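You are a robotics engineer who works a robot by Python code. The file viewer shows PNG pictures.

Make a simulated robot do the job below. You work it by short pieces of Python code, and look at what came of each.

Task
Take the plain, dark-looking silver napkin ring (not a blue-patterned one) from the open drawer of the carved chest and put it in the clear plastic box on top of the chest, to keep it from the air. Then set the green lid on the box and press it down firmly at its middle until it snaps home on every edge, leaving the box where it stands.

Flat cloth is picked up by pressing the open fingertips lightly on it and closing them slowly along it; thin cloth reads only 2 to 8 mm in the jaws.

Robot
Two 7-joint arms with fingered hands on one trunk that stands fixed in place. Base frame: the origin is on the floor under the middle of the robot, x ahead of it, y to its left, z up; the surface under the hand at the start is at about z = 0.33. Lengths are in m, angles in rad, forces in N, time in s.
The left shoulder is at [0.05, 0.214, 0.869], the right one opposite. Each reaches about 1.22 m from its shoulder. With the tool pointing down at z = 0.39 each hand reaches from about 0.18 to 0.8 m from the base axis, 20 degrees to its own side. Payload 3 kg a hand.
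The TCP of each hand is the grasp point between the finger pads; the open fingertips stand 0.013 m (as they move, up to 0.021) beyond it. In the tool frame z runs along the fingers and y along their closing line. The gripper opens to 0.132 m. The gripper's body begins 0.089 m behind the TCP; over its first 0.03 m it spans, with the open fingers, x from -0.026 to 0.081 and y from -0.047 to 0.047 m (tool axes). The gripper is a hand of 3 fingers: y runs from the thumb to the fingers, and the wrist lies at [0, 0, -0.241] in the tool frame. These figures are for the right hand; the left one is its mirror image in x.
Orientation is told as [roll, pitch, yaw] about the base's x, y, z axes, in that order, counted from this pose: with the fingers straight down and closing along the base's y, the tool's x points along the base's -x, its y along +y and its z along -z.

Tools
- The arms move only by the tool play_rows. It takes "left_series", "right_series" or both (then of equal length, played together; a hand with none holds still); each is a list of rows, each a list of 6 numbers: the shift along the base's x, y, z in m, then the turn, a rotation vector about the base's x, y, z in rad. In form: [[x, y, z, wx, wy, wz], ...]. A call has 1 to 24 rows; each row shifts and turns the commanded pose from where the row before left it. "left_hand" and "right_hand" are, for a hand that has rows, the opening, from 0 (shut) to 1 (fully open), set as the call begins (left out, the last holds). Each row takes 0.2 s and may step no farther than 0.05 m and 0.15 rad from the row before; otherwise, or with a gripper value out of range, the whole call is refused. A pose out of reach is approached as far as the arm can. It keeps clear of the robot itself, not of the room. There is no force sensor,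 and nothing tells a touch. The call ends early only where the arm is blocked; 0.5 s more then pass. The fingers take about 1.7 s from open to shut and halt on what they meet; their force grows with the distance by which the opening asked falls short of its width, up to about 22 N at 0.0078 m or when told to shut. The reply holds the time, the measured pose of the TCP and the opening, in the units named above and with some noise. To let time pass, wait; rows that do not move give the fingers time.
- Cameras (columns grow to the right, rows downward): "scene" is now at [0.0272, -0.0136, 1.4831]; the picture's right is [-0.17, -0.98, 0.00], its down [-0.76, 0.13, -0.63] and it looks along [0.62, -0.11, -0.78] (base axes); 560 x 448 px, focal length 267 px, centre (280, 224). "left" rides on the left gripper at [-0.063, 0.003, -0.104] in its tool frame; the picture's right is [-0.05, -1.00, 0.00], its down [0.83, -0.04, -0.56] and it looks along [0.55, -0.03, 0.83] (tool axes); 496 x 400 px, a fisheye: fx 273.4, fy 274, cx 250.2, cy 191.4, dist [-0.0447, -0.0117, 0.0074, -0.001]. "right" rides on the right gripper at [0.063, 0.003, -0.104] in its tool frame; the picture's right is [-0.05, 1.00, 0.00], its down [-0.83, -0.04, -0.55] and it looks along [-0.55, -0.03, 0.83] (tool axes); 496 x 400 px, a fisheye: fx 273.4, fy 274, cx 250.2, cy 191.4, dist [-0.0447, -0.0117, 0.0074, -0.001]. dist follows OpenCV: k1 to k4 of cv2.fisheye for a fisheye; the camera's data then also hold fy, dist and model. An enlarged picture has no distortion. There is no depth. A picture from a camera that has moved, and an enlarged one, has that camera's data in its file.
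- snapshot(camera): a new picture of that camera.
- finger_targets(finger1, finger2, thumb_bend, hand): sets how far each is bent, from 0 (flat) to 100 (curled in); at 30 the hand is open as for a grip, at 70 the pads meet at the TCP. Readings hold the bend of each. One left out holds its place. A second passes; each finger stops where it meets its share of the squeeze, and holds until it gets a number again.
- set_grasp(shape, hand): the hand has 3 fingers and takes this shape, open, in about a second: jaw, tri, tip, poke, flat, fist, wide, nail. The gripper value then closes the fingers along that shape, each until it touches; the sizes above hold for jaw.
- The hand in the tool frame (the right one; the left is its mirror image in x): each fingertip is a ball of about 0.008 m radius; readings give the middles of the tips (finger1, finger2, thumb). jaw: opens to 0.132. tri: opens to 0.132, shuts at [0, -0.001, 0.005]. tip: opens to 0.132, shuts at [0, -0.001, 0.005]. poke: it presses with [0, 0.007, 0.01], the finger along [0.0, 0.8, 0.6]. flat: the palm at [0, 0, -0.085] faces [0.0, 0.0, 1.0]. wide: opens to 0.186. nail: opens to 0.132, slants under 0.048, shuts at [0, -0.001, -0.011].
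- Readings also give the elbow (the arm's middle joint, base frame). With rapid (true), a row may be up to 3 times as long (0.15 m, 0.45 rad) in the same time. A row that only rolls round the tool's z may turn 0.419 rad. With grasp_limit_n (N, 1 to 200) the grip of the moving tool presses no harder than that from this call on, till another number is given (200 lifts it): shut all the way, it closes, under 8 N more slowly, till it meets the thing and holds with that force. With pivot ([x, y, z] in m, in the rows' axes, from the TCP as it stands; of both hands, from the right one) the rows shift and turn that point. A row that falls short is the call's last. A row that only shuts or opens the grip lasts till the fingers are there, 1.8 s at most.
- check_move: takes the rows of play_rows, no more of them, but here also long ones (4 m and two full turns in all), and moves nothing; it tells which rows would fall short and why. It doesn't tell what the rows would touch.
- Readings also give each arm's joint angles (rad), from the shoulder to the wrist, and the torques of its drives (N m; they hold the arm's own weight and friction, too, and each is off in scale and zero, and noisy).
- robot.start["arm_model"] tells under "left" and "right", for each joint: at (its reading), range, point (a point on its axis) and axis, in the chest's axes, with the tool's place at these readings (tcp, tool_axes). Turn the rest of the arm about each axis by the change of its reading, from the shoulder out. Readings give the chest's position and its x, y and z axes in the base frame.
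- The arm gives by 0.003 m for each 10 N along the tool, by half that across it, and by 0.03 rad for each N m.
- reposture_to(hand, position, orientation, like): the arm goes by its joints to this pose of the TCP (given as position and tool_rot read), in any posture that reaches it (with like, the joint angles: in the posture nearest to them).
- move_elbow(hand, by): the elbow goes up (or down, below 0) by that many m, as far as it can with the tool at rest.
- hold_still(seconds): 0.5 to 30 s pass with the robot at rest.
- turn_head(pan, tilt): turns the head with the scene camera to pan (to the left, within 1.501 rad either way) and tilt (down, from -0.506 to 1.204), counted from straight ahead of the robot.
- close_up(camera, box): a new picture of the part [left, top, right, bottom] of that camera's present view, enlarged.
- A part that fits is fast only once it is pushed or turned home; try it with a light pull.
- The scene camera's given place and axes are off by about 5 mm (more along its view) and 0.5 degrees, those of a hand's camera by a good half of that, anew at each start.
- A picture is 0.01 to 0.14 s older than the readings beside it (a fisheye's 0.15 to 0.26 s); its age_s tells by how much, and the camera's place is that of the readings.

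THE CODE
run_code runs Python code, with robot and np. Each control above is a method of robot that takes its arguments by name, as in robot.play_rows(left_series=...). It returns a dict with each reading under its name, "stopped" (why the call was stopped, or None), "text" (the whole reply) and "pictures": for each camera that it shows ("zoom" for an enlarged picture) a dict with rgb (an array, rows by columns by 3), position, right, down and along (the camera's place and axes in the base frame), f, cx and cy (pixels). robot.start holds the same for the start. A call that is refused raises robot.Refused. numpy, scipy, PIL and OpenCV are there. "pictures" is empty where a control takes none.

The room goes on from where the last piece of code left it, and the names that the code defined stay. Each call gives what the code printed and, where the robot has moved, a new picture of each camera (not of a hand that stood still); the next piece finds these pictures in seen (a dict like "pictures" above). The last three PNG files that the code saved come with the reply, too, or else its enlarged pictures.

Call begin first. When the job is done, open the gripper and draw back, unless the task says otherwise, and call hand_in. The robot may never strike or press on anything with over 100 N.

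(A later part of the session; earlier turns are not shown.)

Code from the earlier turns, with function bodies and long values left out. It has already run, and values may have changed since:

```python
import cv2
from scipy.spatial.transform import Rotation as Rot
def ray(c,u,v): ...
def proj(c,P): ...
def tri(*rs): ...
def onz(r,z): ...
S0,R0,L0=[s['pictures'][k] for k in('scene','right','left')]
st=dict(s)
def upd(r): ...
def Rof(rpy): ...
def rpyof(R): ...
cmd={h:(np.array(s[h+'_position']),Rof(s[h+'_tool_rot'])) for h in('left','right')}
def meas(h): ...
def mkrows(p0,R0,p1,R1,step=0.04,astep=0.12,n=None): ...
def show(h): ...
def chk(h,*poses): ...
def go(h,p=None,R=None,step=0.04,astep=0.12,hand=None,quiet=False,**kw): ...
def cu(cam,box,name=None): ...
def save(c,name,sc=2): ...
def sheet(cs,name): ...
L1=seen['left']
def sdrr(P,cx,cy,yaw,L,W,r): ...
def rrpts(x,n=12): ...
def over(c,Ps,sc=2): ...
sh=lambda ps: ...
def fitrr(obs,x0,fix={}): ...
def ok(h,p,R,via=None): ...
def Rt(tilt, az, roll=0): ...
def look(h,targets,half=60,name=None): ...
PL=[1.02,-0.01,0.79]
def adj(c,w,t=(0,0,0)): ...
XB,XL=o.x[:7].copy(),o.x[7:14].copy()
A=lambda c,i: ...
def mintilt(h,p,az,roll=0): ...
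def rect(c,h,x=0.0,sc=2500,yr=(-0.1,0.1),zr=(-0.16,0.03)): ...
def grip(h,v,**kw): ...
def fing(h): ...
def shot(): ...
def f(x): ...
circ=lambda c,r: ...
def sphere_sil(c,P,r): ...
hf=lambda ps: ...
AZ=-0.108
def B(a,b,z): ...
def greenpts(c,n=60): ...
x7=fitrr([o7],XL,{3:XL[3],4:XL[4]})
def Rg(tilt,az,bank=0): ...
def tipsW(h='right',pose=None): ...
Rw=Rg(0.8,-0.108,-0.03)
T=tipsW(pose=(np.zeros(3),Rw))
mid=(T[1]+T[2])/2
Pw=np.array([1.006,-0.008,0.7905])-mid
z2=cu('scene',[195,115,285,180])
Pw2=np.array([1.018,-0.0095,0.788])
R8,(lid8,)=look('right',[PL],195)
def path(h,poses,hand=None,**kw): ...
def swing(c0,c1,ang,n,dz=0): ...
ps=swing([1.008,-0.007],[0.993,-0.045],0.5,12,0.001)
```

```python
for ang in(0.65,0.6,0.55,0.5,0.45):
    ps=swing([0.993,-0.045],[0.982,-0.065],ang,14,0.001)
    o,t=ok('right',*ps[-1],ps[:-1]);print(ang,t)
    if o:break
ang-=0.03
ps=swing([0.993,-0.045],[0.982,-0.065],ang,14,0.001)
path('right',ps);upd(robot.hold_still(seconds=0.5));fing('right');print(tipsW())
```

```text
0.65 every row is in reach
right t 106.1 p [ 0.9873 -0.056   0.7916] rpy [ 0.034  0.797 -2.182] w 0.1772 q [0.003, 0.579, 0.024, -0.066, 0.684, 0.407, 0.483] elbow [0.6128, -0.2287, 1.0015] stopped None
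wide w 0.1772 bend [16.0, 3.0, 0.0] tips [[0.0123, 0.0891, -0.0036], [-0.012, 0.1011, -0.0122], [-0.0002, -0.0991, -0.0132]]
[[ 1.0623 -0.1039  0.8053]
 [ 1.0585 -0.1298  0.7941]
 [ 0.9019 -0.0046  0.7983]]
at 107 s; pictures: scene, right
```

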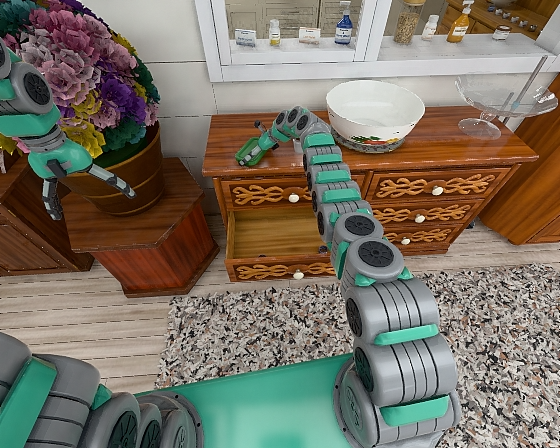

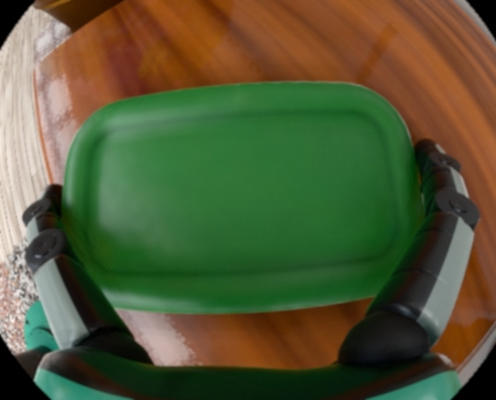

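```python
grip('right',1.0);upd(robot.hold_still(seconds=0.5));fing('right')
p,R=cmd['right']
go('right',p+[-0.002,-0.002,0.03],R,step=0.006)
go('right',p+[-0.04,-0.03,0.09],Rg(0.8,0.7),step=0.015)
upd(robot.set_grasp(shape='jaw',hand='right'));grip('right',1.0);fing('right')
go('right',[0.925,-0.03,0.89],Rg(0.7,-0.45),step=0.02,astep=0.09);upd(robot.hold_still(seconds=0.7))
R9,(lid9,)=look('right',[[0.982,-0.065,0.8]],135)
g=greenpts(lid9)
x9=fitrr([(lid9,g)],[0.982,-0.065,-0.56,0.1728,0.0978,0.03,0.801],{3:XL[3],4:XL[4]});print(x9)
sheet([over(lid9,[rrpts(x9[0])])],'a')
```

```text
wide w 0.1808 bend [11.0, 4.0, 0.0] tips [[0.0121, 0.0941, -0.0073], [-0.012, 0.1011, -0.0122], [-0.0003, -0.0987, -0.0149]]
right t 110.6 p [ 0.9871 -0.0571  0.8193] rpy [ 0.044  0.796 -2.173] w 0.1852 q [0.014, 0.553, 0.017, -0.044, 0.679, 0.403, 0.473] elbow [0.6094, -0.2337, 1.0306] stopped None
right t 112.8 p [ 0.9496 -0.0832  0.8794] rpy [ 0.     0.797 -2.512] w 0.1851 q [0.075, 0.375, -0.052, 0.206, 0.815, 0.216, 0.447] elbow [0.5586, -0.2195, 1.1848] stopped None
jaw w 0.1319 bend [30.0, 30.0, 27.0] tips [[0.0123, 0.0749, 0.0051], [-0.0118, 0.0738, 0.0053], [-0.001, -0.0754, 0.0042]]
right t 117.6 p [ 0.9251 -0.0278  0.8886] rpy [0.01  0.692 2.626] w 0.1318 q [0.068, 0.459, -0.316, 0.023, -0.51, 0.443, 2.714] elbow [0.5435, -0.0441, 1.1353] stopped None
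(array([ 0.984 , -0.0589, -0.607 ,  0.1728,  0.0978,  0.0305,  0.8017]), np.float64(0.0007214826763022354), np.float64(0.0003848695691971383))
at 118 s; pictures: scene, right, a.png
```

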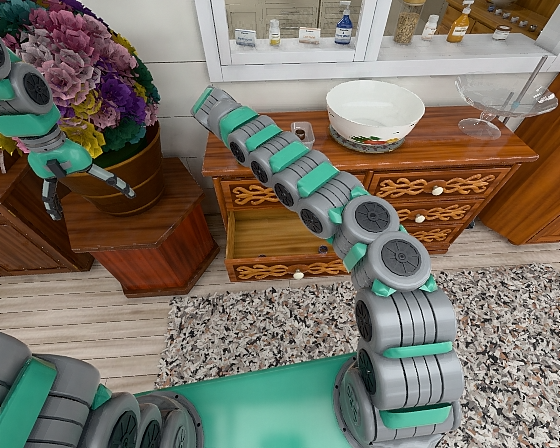

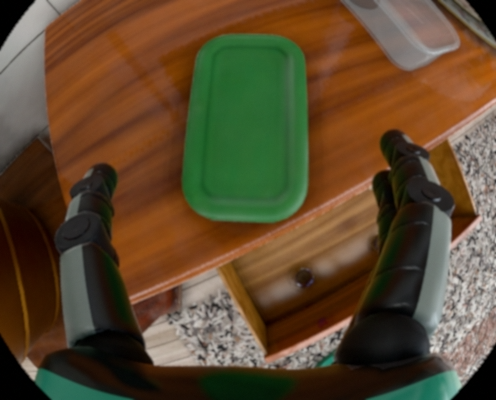

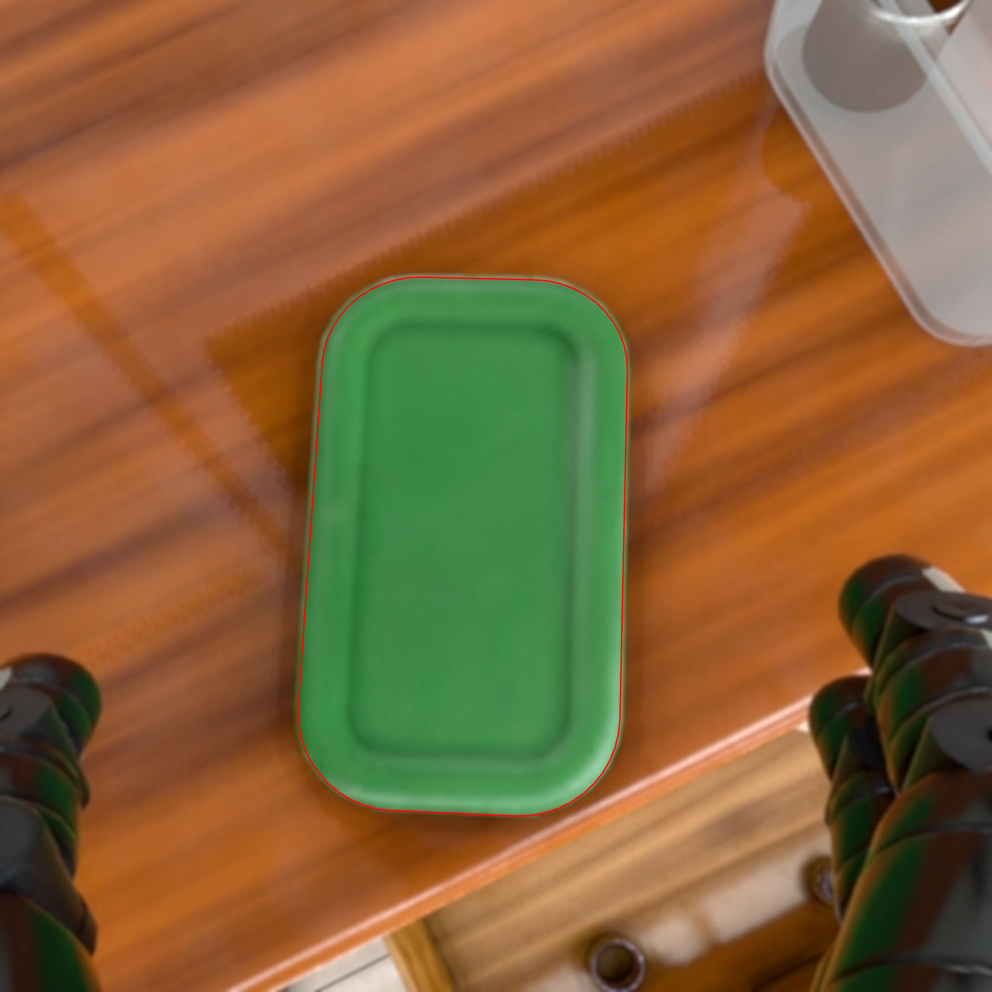

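```python
def Lp(x,a,b,z):
    return np.array([x[0]+a*np.cos(x[2])-b*np.sin(x[2]),x[1]+a*np.sin(x[2])+b*np.cos(x[2]),z])
for off in(-0.045,-0.035):
  for tilt in(0.42,0.47,0.52,0.6,0.7):
    o,t=ok('right',Lp(x9[0],off,0,0.797),Rg(tilt,-0.607),[(Lp(x9[0],off,0,0.83),Rg(tilt,-0.607))])
    o2,t2=ok('right',B(off,0,0.83),Rg(tilt,AZ),[(B(off-0.03,0.1,0.88),Rg(0.7,AZ)),(B(off,0,0.87),Rg(tilt,AZ))])
    print(off,tilt,o,o2,'' if o else t[:150],'' if o2 else t2[:150])
```

```text
-0.045 0.42 False False right hand would fall short: row 1, 2 (row 1: the arm can't take that pose from this posture; short by 0.035 m and 0.175 rad; no clear posture reaches right hand would fall short: row 2, 3 (row 2: the arm can't take that pose from this posture; short by 0.012 m and 0.035 rad; no clear posture reaches
-0.045 0.47 False True right hand would fall short: row 1, 2 (row 1: the arm can't take that pose from this posture; short by 0.032 m and 0.14 rad; no clear posture reaches  
-0.045 0.52 False True right hand would fall short: row 1, 2 (row 1: the arm can't take that pose from this posture; short by 0.028 m and 0.105 rad; no clear posture reaches 
-0.045 0.6 False True right hand would fall short: row 1, 2 (row 1: the arm can't take that pose from this posture; short by 0.019 m and 0.052 rad; no clear posture reaches 
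-0.045 0.7 True True  
-0.035 0.42 False False right hand would fall short: row 1, 2 (row 1: the arm can't take that pose from this posture; short by 0.039 m and 0.192 rad; no clear posture reaches right hand would fall short: row 2, 3 (row 2: the arm can't take that pose from this posture; short by 0.022 m and 0.052 rad; no clear posture reaches
-0.035 0.47 False False right hand would fall short: row 1, 2 (row 1: the arm can't take that pose from this posture; short by 0.035 m and 0.14 rad; no clear posture reaches  right hand would fall short: row 2, 3 (row 2: the arm can't take that pose from this posture; short by 0.007 m and 0.017 rad; no clear posture reaches
-0.035 0.52 False True right hand would fall short: row 1, 2 (row 1: the arm can't take that pose from this posture; short by 0.031 m and 0.105 rad; no clear posture reaches 
-0.035 0.6 False True right hand would fall short: row 1, 2 (row 1: the arm can't take that pose from this posture; short by 0.023 m and 0.052 rad; no clear posture reaches 
-0.035 0.7 False True right hand would fall short: row 1, 2 (row 1: the arm can't take that pose from this posture; short by 0.01 m and 0.017 rad; no clear posture reaches
at 118 s; pictures: scene
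```

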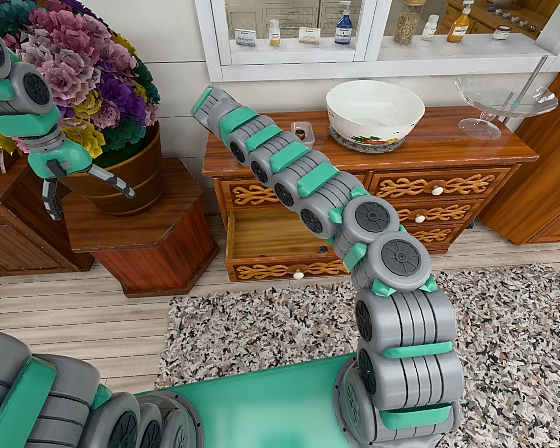

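```python
Ri=Rg(0.78,-0.607,-0.06)
Pi=Lp(x9[0],-0.042,-0.002,0.7995)
print(ok('right',Pi,Ri,[(Pi+[0,0,0.03],Ri)]))
go('right',Pi+[0,0,0.03],Ri,step=0.015,hand=0.93);upd(robot.hold_still(seconds=0.5));print(tipsW())
go('right',Pi,Ri,step=0.007);upd(robot.hold_still(seconds=0.5));print(tipsW())
R9,(lid9b,)=look('right',[[0.97,-0.05,0.8]],170)
sheet([over(lid9b,[rrpts(x9[0])])],'a')
```

```text
(True, 'every row is in reach')
right t 120.2 p [ 0.9475 -0.0361  0.8268] rpy [0.085 0.776 2.528] w 0.1223 q [-0.375, 0.585, -0.047, -0.108, -0.735, 0.499, 2.618] elbow [0.558, 0.0216, 1.0094] stopped None
[[ 0.9137 -0.0969  0.836 ]
 [ 0.901  -0.0872  0.8185]
 [ 0.9943  0.0177  0.82  ]]
right t 122.3 p [ 0.9469 -0.0343  0.7958] rpy [0.088 0.774 2.526] w 0.1223 q [-0.367, 0.593, -0.052, -0.098, -0.744, 0.483, 2.662] elbow [0.5623, 0.0227, 0.9971] stopped None
[[ 0.9132 -0.0962  0.8062]
 [ 0.9004 -0.0865  0.7886]
 [ 0.9939  0.0182  0.7901]]
at 123 s; pictures: scene, right, a.png
```

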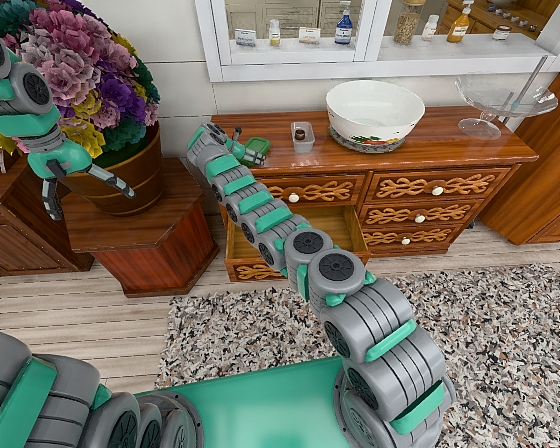

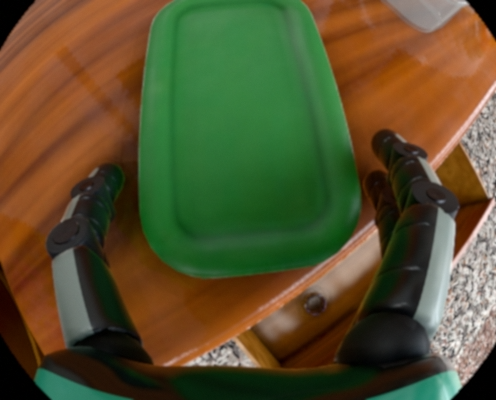

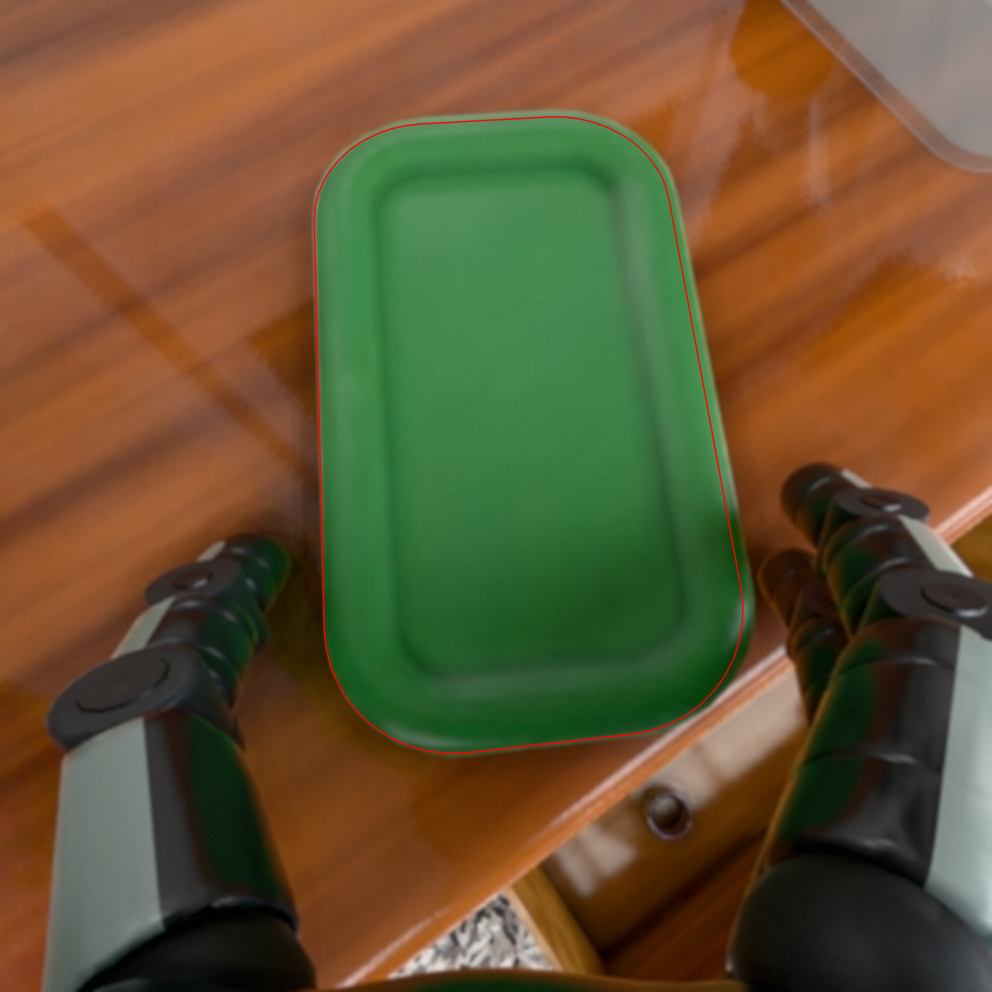

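```python
go('right',Pi+[0.002,-0.002,0.002],Ri,step=0.007)
grip('right',0.62,grasp_limit_n=8);upd(robot.hold_still(seconds=1));fing('right');print(tipsW())
ps=swing([0.984,-0.059],[0.995,-0.10],0.5,14,0.0)
print(ok('right',*ps[-1],ps[:-1]))
path('right',ps);upd(robot.hold_still(seconds=0.5));fing('right');print(tipsW())
```

```text
OFF [-0.0032  0.0033 -0.0045] time: 123.1
left_position: [0.4987, 0.3207, 1.0503]
left_tool_rot: [0.001, 0.0, 0.198]
left_width: 0.1319
left_shape: jaw
left_bend: [30.0, 30.0, 30.0]
left_fingertips: [[-0.0117, 0.0744, 0.0041], [0.0121, 0.0744, 0.0048], [0.0006, -0.0752, 0.0043]]
left_joint angles: [-0.082, 0.04, 0.293, 0.398, -0.586, 0.478, 1.861]
left_joint torques: [1.22, -13.54, -6.13, -4.94, -0.23, 0.0, 0.17]
left_elbow: [0.2645, 0.3442, 1.422]
right_position: [0.9472, -0.0353, 0.797]
right_tool_rot: [0.087, 0.777, 2.527]
right_width: 0.1223
right_shape: jaw
right_bend: [33.0, 33.0, 33.0]
right_fingertips: [[0.0116, 0.0692, 0.0046], [-0.0121, 0.0685, 0.0058], [0.0003, -0.0713, 0.0038]]
right_joint angles: [-0.368, 0.592, -0.052, -0.096, -0.745, 0.483, 2.663]
right_joint torques: [1.07, -21.62, -1.09, -3.91, -1.84, -0.25, -0.01]
right_elbow: [0.5623, 0.0227, 0.9971]
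right hand out of reach, approached as far as the arm can: row 1 (row 1: the arm can't take that pose from this posture; short by 0.005 m and 0.0 rad)
right joints allow a turn about the tool's z of: [0.349, -5.585]
chest position: [0.0005, 0.001, 0.954]
chest axes: [[1.0, 0.0, 0.0], [0.0, 1.0, 0.0], [0.0, 0.0, 1.0]]
head pan, tilt: [-0.175, 0.888]
right t 123.1 p [ 0.9472 -0.0353  0.797 ] rpy [0.087 0.777 2.527] w 0.1223 q [-0.368, 0.592, -0.052, -0.096, -0.745, 0.483, 2.663] elbow [0.5623, 0.0227, 0.9971] stopped None
jaw w 0.0901 bend [44.0, 44.0, 41.0] tips [[0.0123, 0.0518, 0.0052], [-0.0123, 0.0518, 0.0046], [-0.0002, -0.059, 0.0041]]
[[ 0.9247 -0.0832  0.8054]
 [ 0.91   -0.0728  0.7886]
 [ 0.9861  0.0086  0.7904]]
(True, 'every row is in reach')
right t 128.9 p [ 0.9519 -0.095   0.7993] rpy [0.091 0.776 3.026] w 0.0871 q [0.101, 0.408, -0.265, 0.197, -0.614, 0.18, 2.625] elbow [0.5498, -0.1009, 1.1284] stopped None
jaw w 0.0871 bend [44.0, 45.0, 42.0] tips [[0.0116, 0.051, 0.0049], [-0.0116, 0.0488, 0.0052], [0.0, -0.0587, 0.0039]]
[[ 0.9541 -0.1465  0.8069]
 [ 0.9382 -0.1424  0.7902]
 [ 0.9647 -0.0376  0.7923]]
at 129 s; pictures: scene, right
```

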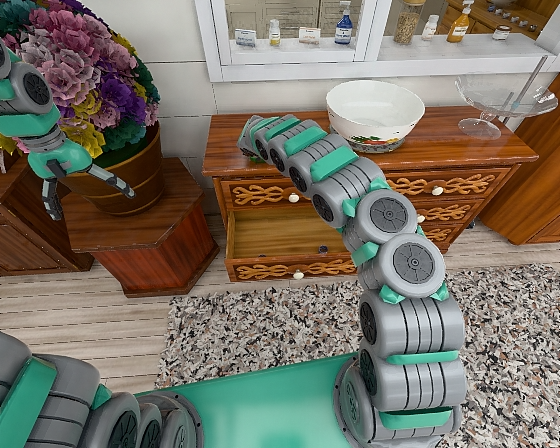

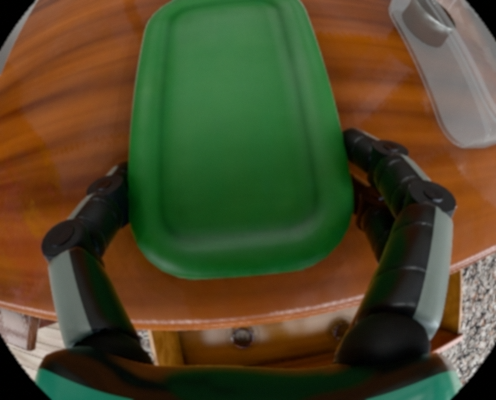

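```python
print(cmd['right'][0]-meas('right')[0])
grip('right',0.95);upd(robot.hold_still(seconds=0.5))
def sync(h,n=4):
    ps=[];Rs=[]
    for i in range(n):
        upd(robot.hold_still(seconds=0.5));p,R=meas(h);ps.append(p);Rs.append(R)
    return np.mean(ps,0),Rot.from_matrix(Rs).mean().as_matrix()
p,R=cmd['right']
go('right',p+[-0.003,0,0.04],R,step=0.01)
go('right',[0.945,-0.095,0.85],Rg(0.48,-0.108),step=0.015,astep=0.06)
m=sync('right');print(m[0]-cmd['right'][0],Rot.from_matrix(m[1]@cmd['right'][1].T).as_rotvec())
R10,(lid10,)=look('right',[[0.99,-0.1,0.8]],170)
g=greenpts(lid10)
x10=fitrr([(lid10,g)],[0.995,-0.1,-0.1,0.1728,0.0978,0.03,0.801],{3:XL[3],4:XL[4]});print(x10)
sheet([over(lid10,[rrpts(x10[0])])],'a')
```

```text
[ 0.0041 -0.0036  0.0026]
OFF [-0.0044  0.0035 -0.0022] time: 132.8
left_position: [0.4988, 0.3205, 1.0503]
left_tool_rot: [0.001, 0.0, 0.198]
left_width: 0.1319
left_shape: jaw
left_bend: [30.0, 30.0, 30.0]
left_fingertips: [[-0.0117, 0.0744, 0.0041], [0.0121, 0.0744, 0.0048], [0.0006, -0.0752, 0.0043]]
left_joint angles: [-0.082, 0.04, 0.293, 0.398, -0.586, 0.478, 1.861]
left_joint torques: [1.35, -13.13, -6.16, -4.74, -0.19, 0.04, 0.21]
left_elbow: [0.2645, 0.3442, 1.422]
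right_position: [0.9483, -0.0947, 0.8393]
right_tool_rot: [0.09, 0.774, 3.026]
right_width: 0.1252
right_shape: jaw
right_bend: [32.0, 32.0, 32.0]
right_fingertips: [[0.0114, 0.0703, 0.0047], [-0.0117, 0.0716, 0.0048], [-0.0001, -0.0715, 0.0038]]
right_joint angles: [0.065, 0.384, -0.239, 0.206, -0.538, 0.185, 2.543]
right_joint torques: [1.03, -19.68, 1.42, -3.72, -0.95, -0.39, -0.09]
right_elbow: [0.5407, -0.0976, 1.1592]
right joints allow a turn about the tool's z of: [0.349, -5.411]
chest position: [0.0005, 0.001, 0.954]
chest axes: [[1.0, 0.0, 0.0], [0.0, 1.0, 0.0], [0.0, 0.0, 1.0]]
head pan, tilt: [-0.175, 0.888]
right t 132.8 p [ 0.9483 -0.0947  0.8393] rpy [0.09  0.774 3.026] w 0.1252 q [0.065, 0.384, -0.239, 0.206, -0.538, 0.185, 2.543] elbow [0.5407, -0.0976, 1.1592] stopped None
OFF [-0.0041  0.0032 -0.0034] time: 134.6
left_position: [0.4988, 0.3205, 1.0503]
left_tool_rot: [0.001, 0.0, 0.198]
left_width: 0.1319
left_shape: jaw
left_bend: [30.0, 30.0, 30.0]
left_fingertips: [[-0.0117, 0.0744, 0.0041], [0.0121, 0.0744, 0.0048], [0.0006, -0.0752, 0.0043]]
left_joint angles: [-0.082, 0.04, 0.291, 0.398, -0.586, 0.478, 1.861]
left_joint torques: [1.01, -13.28, -6.2, -4.62, -0.24, -0.03, 0.24]
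left_elbow: [0.2645, 0.3442, 1.422]
right_position: [0.9409, -0.0918, 0.8466]
right_tool_rot: [0.03, 0.476, 2.982]
right_width: 0.1253
right_shape: jaw
right_bend: [32.0, 32.0, 32.0]
right_fingertips: [[0.0114, 0.0703, 0.0047], [-0.0117, 0.0716, 0.0048], [-0.0001, -0.0715, 0.0038]]
right_joint angles: [-0.035, 0.436, -0.117, 0.079, -0.182, 0.365, 2.061]
right_joint torques: [1.66, -21.94, 0.75, -3.93, -0.97, -0.32, -0.06]
right_elbow: [0.5742, -0.1165, 1.1515]
right joints allow a turn about the tool's z of: [1.222, -5.061]
chest position: [0.0005, 0.001, 0.954]
chest axes: [[1.0, 0.0, 0.0], [0.0, 1.0, 0.0], [0.0, 0.0, 1.0]]
head pan, tilt: [-0.175, 0.888]
right t 134.6 p [ 0.9409 -0.0918  0.8466] rpy [0.03  0.476 2.982] w 0.1253 q [-0.035, 0.436, -0.117, 0.079, -0.182, 0.365, 2.061] elbow [0.5742, -0.1165, 1.1515] stopped None
[-0.0039  0.0029 -0.003 ] [-0.0259  0.0075 -0.0654]
(array([ 0.997 , -0.0937, -0.1306,  0.1728,  0.0978,  0.0305,  0.8014]), np.float64(0.0008368438350732157), np.float64(0.00037023788071289865))
at 137 s; pictures: scene, right, a.png
```

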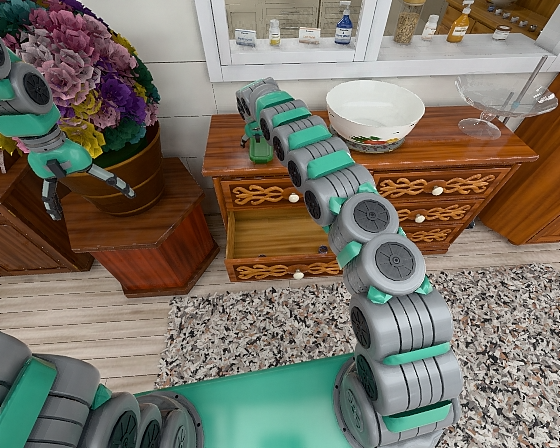

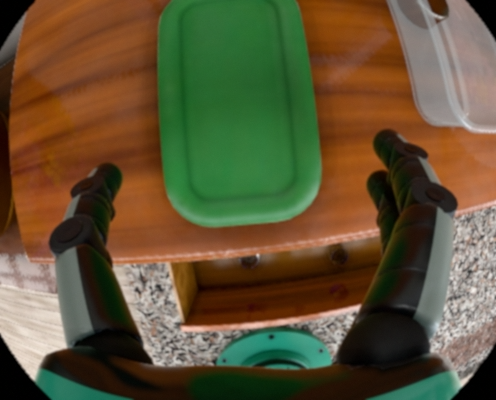

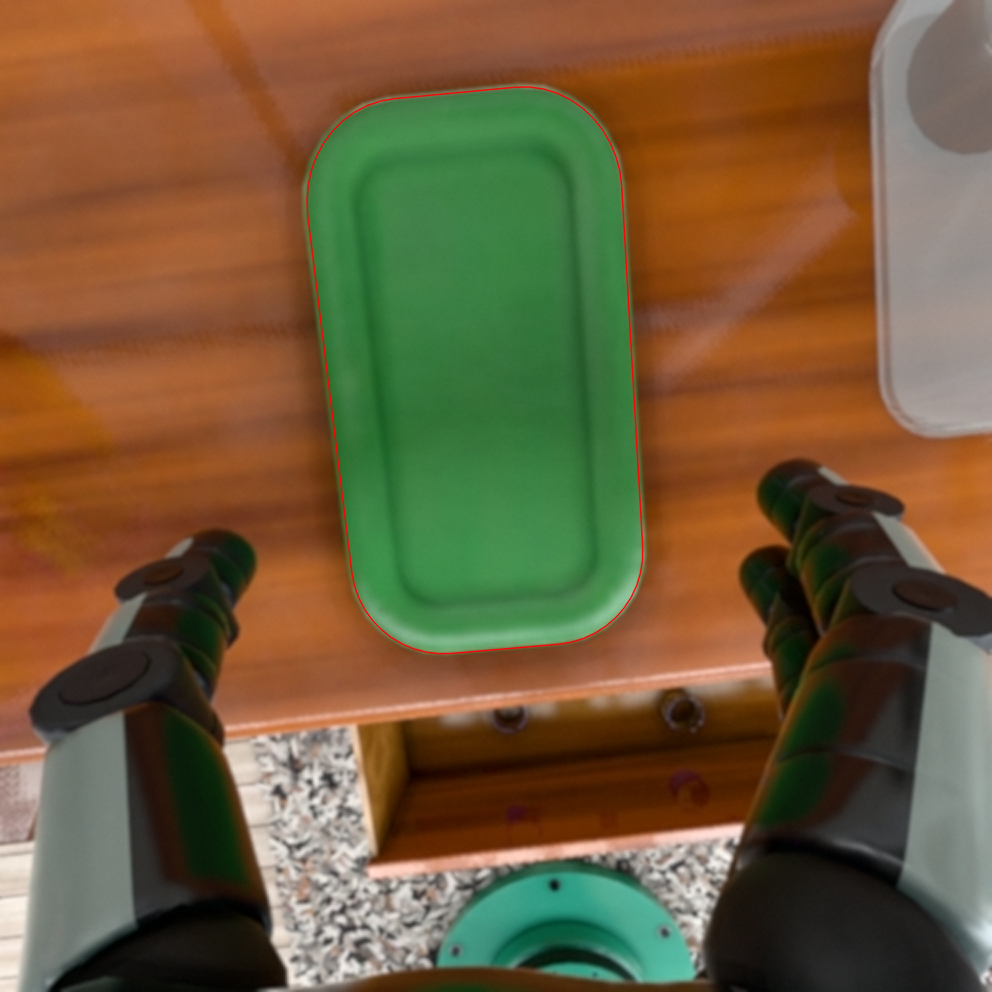

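```python
cmd['right']=m
print('flower',tri(ray(L1,20,28),ray(S0,146,128)),'pot',tri(ray(L1,30,58),ray(S0,159,125)))
Ro=Rt(1.5,-0.55,0)
print(ok('left',[0.93,0.09,0.84],Ro,[([0.62,0.2,1.0],Rt(0.8,-0.3)),([0.78,0.15,0.9],Ro)]))
go('left',[0.62,0.2,1.0],Rt(0.8,-0.3),hand=0.1)
go('left',[0.78,0.15,0.9],Ro)
```

```text
flower (array([1.2473, 0.3809, 0.8656]), [0.0591, 0.0591]) pot (array([1.1883, 0.3262, 0.8578]), [0.0148, 0.0148])
(True, 'every row is in reach')
left t 138.7 p [0.6194 0.2014 0.9982] rpy [ 0.002 -0.794 -0.298] w 0.0218 q [0.113, 0.03, 0.194, 0.593, -0.728, -0.01, 1.719] elbow [0.2595, 0.3097, 1.3769] stopped None
left t 140.6 p [0.7799 0.1529 0.8993] rpy [-0.021 -1.49  -0.53 ] w 0.0139 q [0.234, 0.291, 0.051, 0.536, -0.878, -0.454, 1.627] elbow [0.4585, 0.3349, 1.1587] stopped None
at 141 s; pictures: scene, left
```

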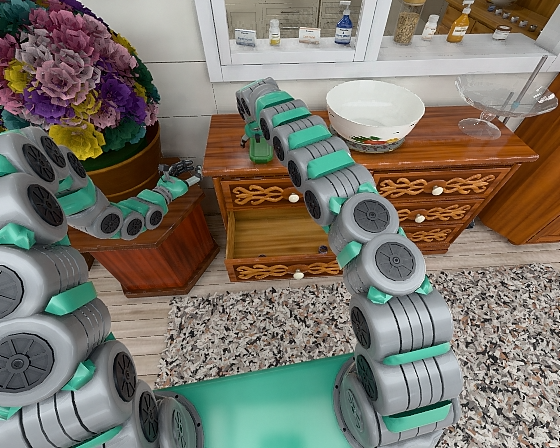

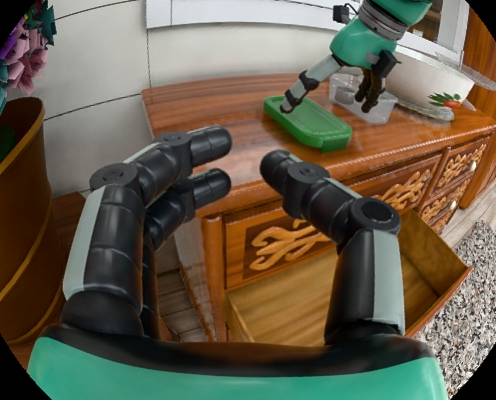

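```python
Ro=Rt(1.55,-0.6,0)
print(ok('left',[0.93,0.09,0.835],Ro))
go('left',[0.93,0.09,0.835],Ro,step=0.025)
TL=0.48;OFF=-0.043
Rf=Rg(TL,x10[0][2],0)
Pf=Lp(x10[0],OFF,-0.0025,0.7995)
go('right',Pf+[0,0,0.02],Rf,step=0.01,astep=0.04,hand=0.9);upd(robot.hold_still(seconds=0.5));print(tipsW())
F,(sv,)=look('left',[[0.99,-0.09,0.8]],75)
sheet([over(sv,[rrpts(x10[0])])],'a')
```

```text
(True, 'every row is in reach')
left t 143.0 p [0.9289 0.0915 0.8321] rpy [ 0.041 -1.545 -0.641] w 0.0139 q [0.049, 0.429, 0.054, 0.349, -0.82, -0.4, 1.878] elbow [0.5536, 0.2689, 1.0483] stopped None
right t 144.3 p [ 0.9544 -0.0894  0.8183] rpy [0.001 0.477 3.011] w 0.1193 q [-0.026, 0.463, -0.112, 0.056, -0.15, 0.361, 1.997] elbow [0.5833, -0.1239, 1.121] stopped None
[[ 0.9589 -0.1572  0.8196]
 [ 0.9377 -0.1557  0.8076]
 [ 0.9651 -0.0221  0.8152]]
at 145 s; pictures: scene, right, left, a.png
```

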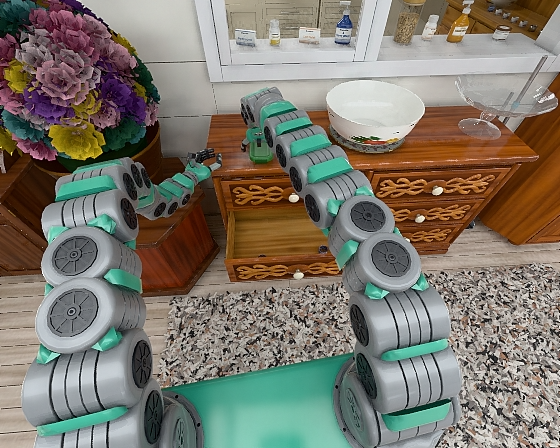

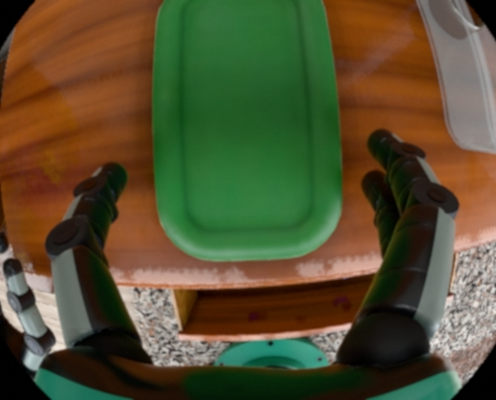

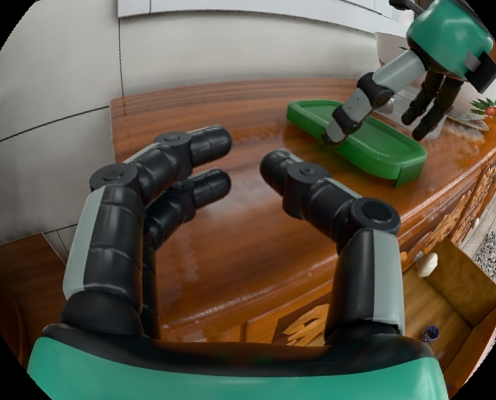

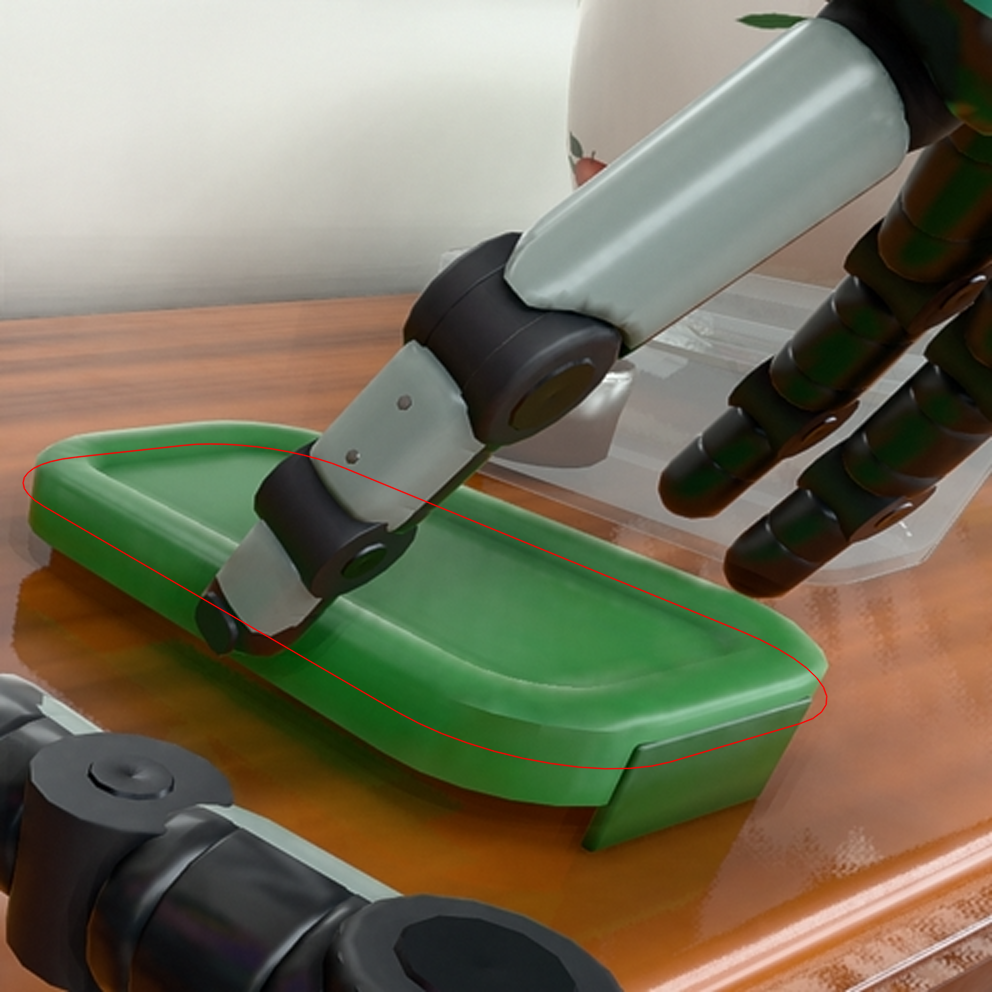

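```python
T=tipsW()
sheet([over(sv,[sphere_sil(sv,t,0.008) for t in T])],'a')
x=x10[0];la=np.array([np.cos(x[2]),np.sin(x[2]),0]);lb=np.array([-np.sin(x[2]),np.cos(x[2]),0]);c0=np.array([x[0],x[1],0])
def onplane(r,P,n):
    o,d=r;return o+d*((P-o)@n)/(d@n)
def loc(P):return np.array([(P-c0)@la,(P-c0)@lb,P[2]])
for n,p in[('tab bot L',(592,851)),('tab bot R',(757,797)),('tab top L',(642,748)),('tab top R',(809,699))]:
    print(n,loc(onplane(ray(sv,p[0]/2,p[1]/2),c0-0.088*la,la)))
for n,p in[('skirt bot',(380,753)),('skirt bot',(100,577)),('skirt top',(420,690)),('skirt top',(110,517)),('lid top',(430,675))]:
    print(n,loc(onplane(ray(sv,p[0]/2,p[1]/2),c0+0.049*lb,lb)))
```

```text
tab bot L [-0.088   0.032   0.7878]
tab bot R [-0.088  -0.0138  0.7878]
tab top L [-0.088   0.0317  0.8076]
tab top R [-0.088  -0.013   0.8079]
skirt bot [-0.0552  0.049   0.7928]
skirt bot [0.0302 0.049  0.7932]
skirt top [-0.0587  0.049   0.807 ]
skirt top [0.0303 0.049  0.8072]
lid top [-0.0596  0.049   0.8102]
at 145 s; pictures: a.png
```

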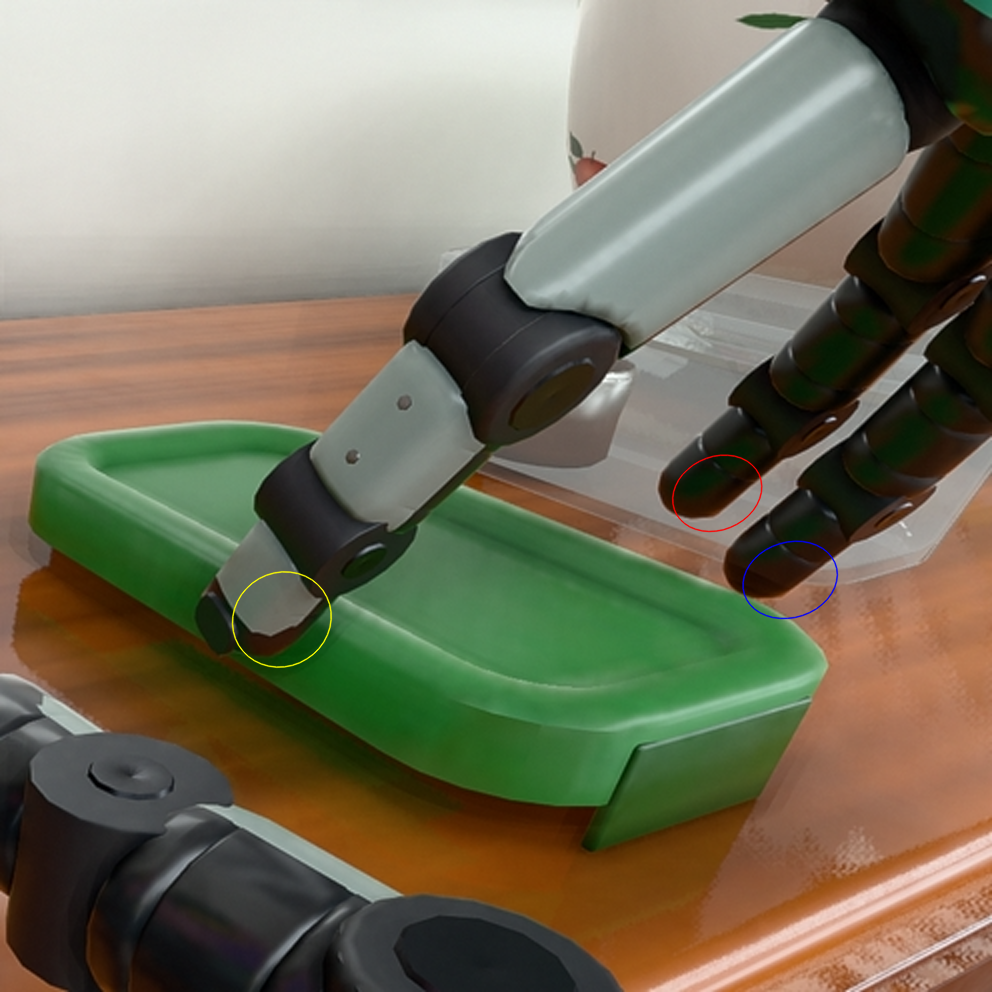

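```python
go('right',Pf+[0.002,0,0.0003],Rf,step=0.005,hand=0.86);m=sync('right',2);print(m[0],rpyof(m[1]));print(tipsW(pose=m))
F,(sv1,)=look('left',[[0.99,-0.09,0.8]],75)
grip('right',0.0,grasp_limit_n=12);upd(robot.hold_still(seconds=1));fing('right');print(tipsW())
F,(sv2,)=look('left',[[0.99,-0.09,0.8]],75)
sheet([over(sv1,[]),over(sv2,[])],'a')
```

```text
right t 146.0 p [ 0.9559 -0.0903  0.8002] rpy [0.001 0.477 3.011] w 0.113 q [-0.028, 0.471, -0.108, 0.058, -0.159, 0.351, 2.0] elbow [0.5876, -0.1275, 1.1073] stopped None
[ 0.9558 -0.0903  0.8003] [0.001 0.477 3.011]
[[ 0.9602 -0.1568  0.8008]
 [ 0.9392 -0.1534  0.7903]
 [ 0.9669 -0.0243  0.7968]]
jaw w 0.0893 bend [43.0, 43.0, 42.0] tips [[0.0126, 0.0516, 0.0053], [-0.0117, 0.0517, 0.0054], [0.0003, -0.0572, 0.0044]]
[[ 0.9624 -0.1433  0.8016]
 [ 0.9411 -0.1406  0.7903]
 [ 0.9655 -0.034   0.7965]]
at 149 s; pictures: scene, right, a.png
```

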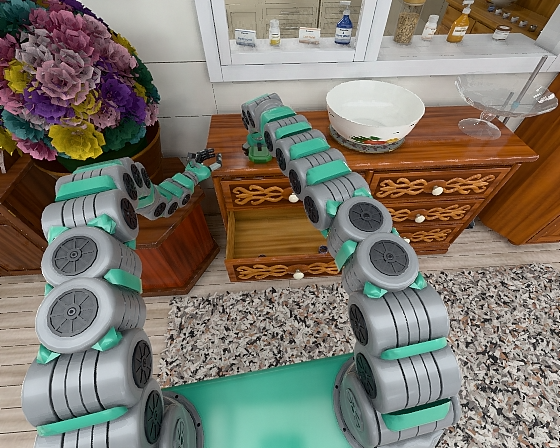

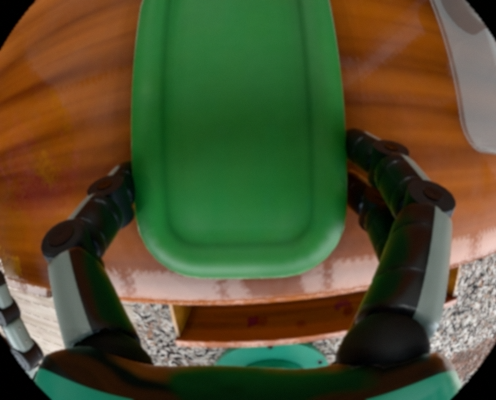

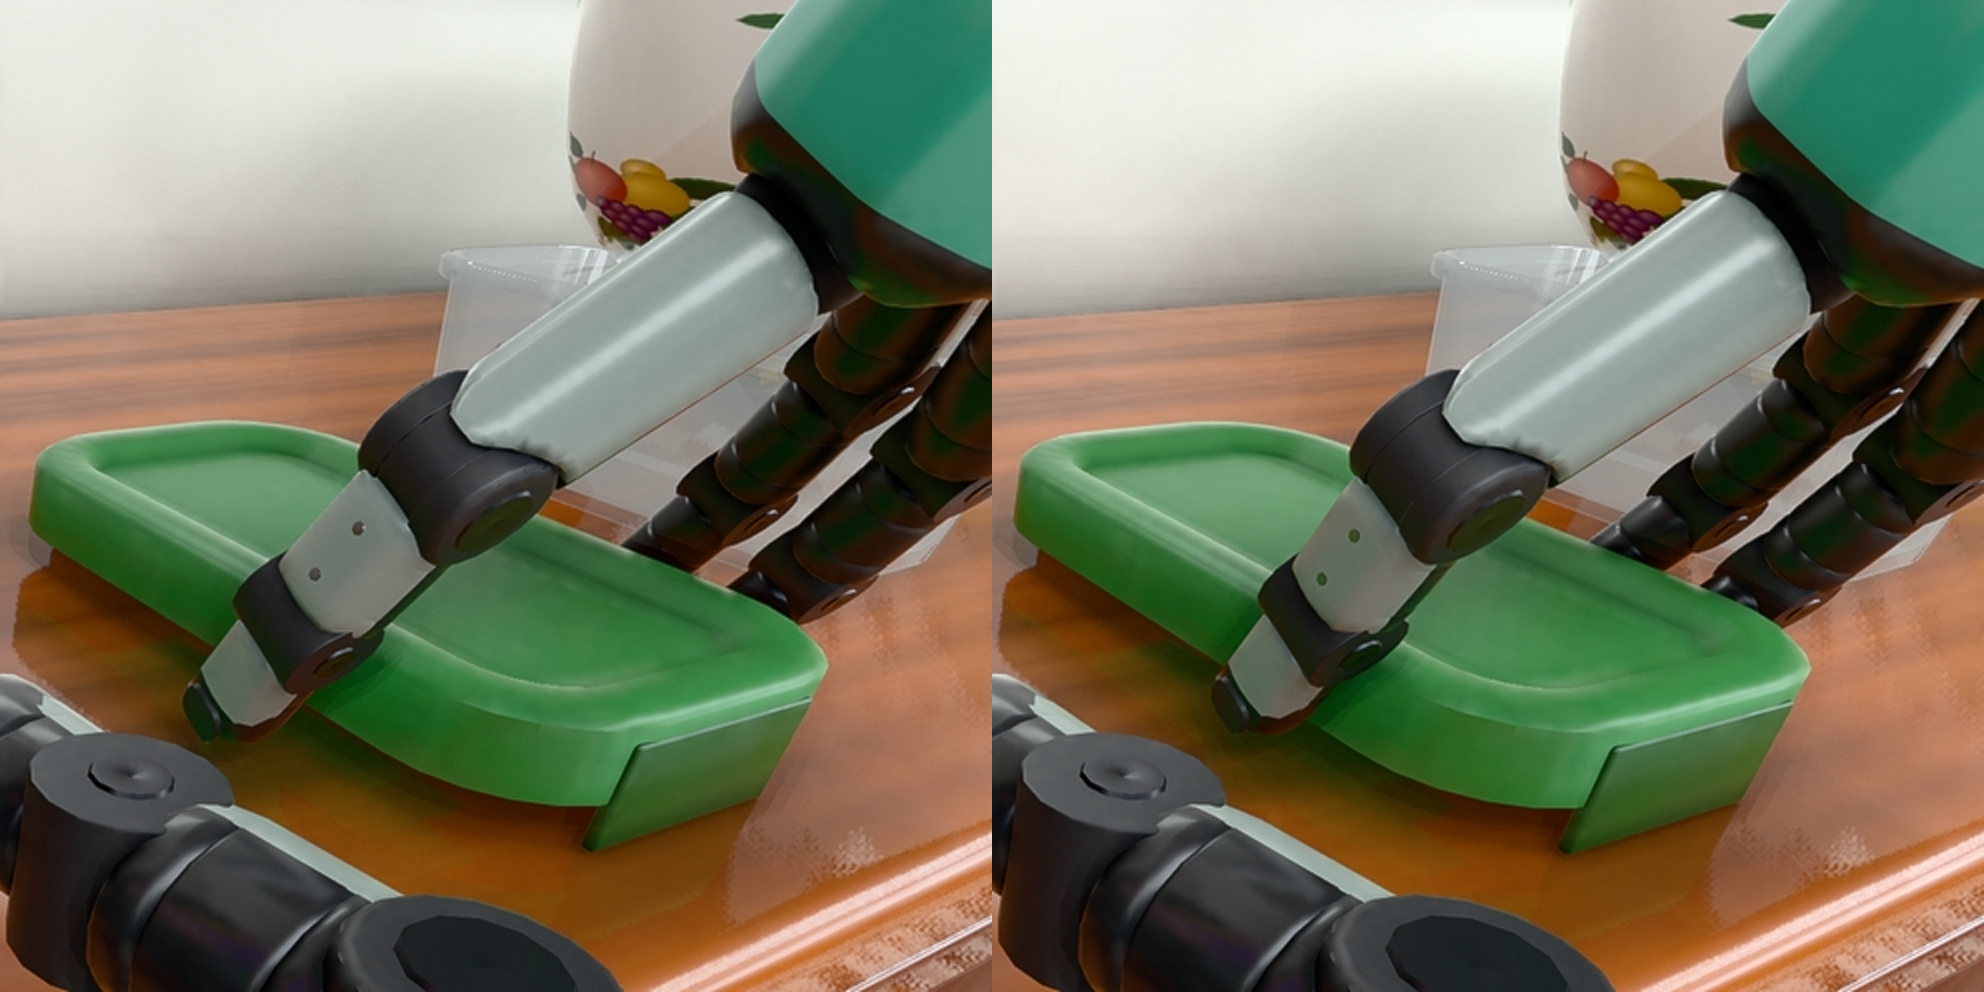

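```python
M0=sync('right',2)
HB=[100,0,400,300]
h0=cu('right',HB)
p,R=cmd['right']
go('right',p+[0,0,0.03],R,step=0.006);M1=sync('right',2);fing('right')
h1=cu('right',HB)
F,(sv3,)=look('left',[[0.99,-0.09,0.82]],80)
for h in(h0,h1):
    g=greenpts(h,80);g=g[(g[:,1]>3)];print(fitrr([(h,g)],x10[0]+[0,0,0,0,0,0,0.03*(h is h1)],{3:XL[3],4:XL[4]}))
sheet([h0,h1,{'rgb':cv2.absdiff(h0['rgb'],h1['rgb'])}],'a');sheet([over(sv3,[])],'b')
```

```text
right t 151.9 p [ 0.9558 -0.0918  0.8297] rpy [-0.003  0.477  3.011] w 0.0892 q [-0.031, 0.463, -0.105, 0.049, -0.147, 0.37, 1.984] elbow [0.5816, -0.1222, 1.1267] stopped None
jaw w 0.0892 bend [43.0, 43.0, 42.0] tips [[0.0126, 0.0516, 0.0053], [-0.0117, 0.0517, 0.0054], [0.0003, -0.0572, 0.0044]]
(array([ 0.9972, -0.0906, -0.1416,  0.1728,  0.0978,  0.0309,  0.8039]), np.float64(0.0009969682582792738), np.float64(0.0002882309616917583))
(array([ 0.9967, -0.0903, -0.1449,  0.1728,  0.0978,  0.0307,  0.8321]), np.float64(0.001290885379245231), np.float64(0.0004902458565082475))
at 153 s; pictures: scene, right, a.png, b.png
```

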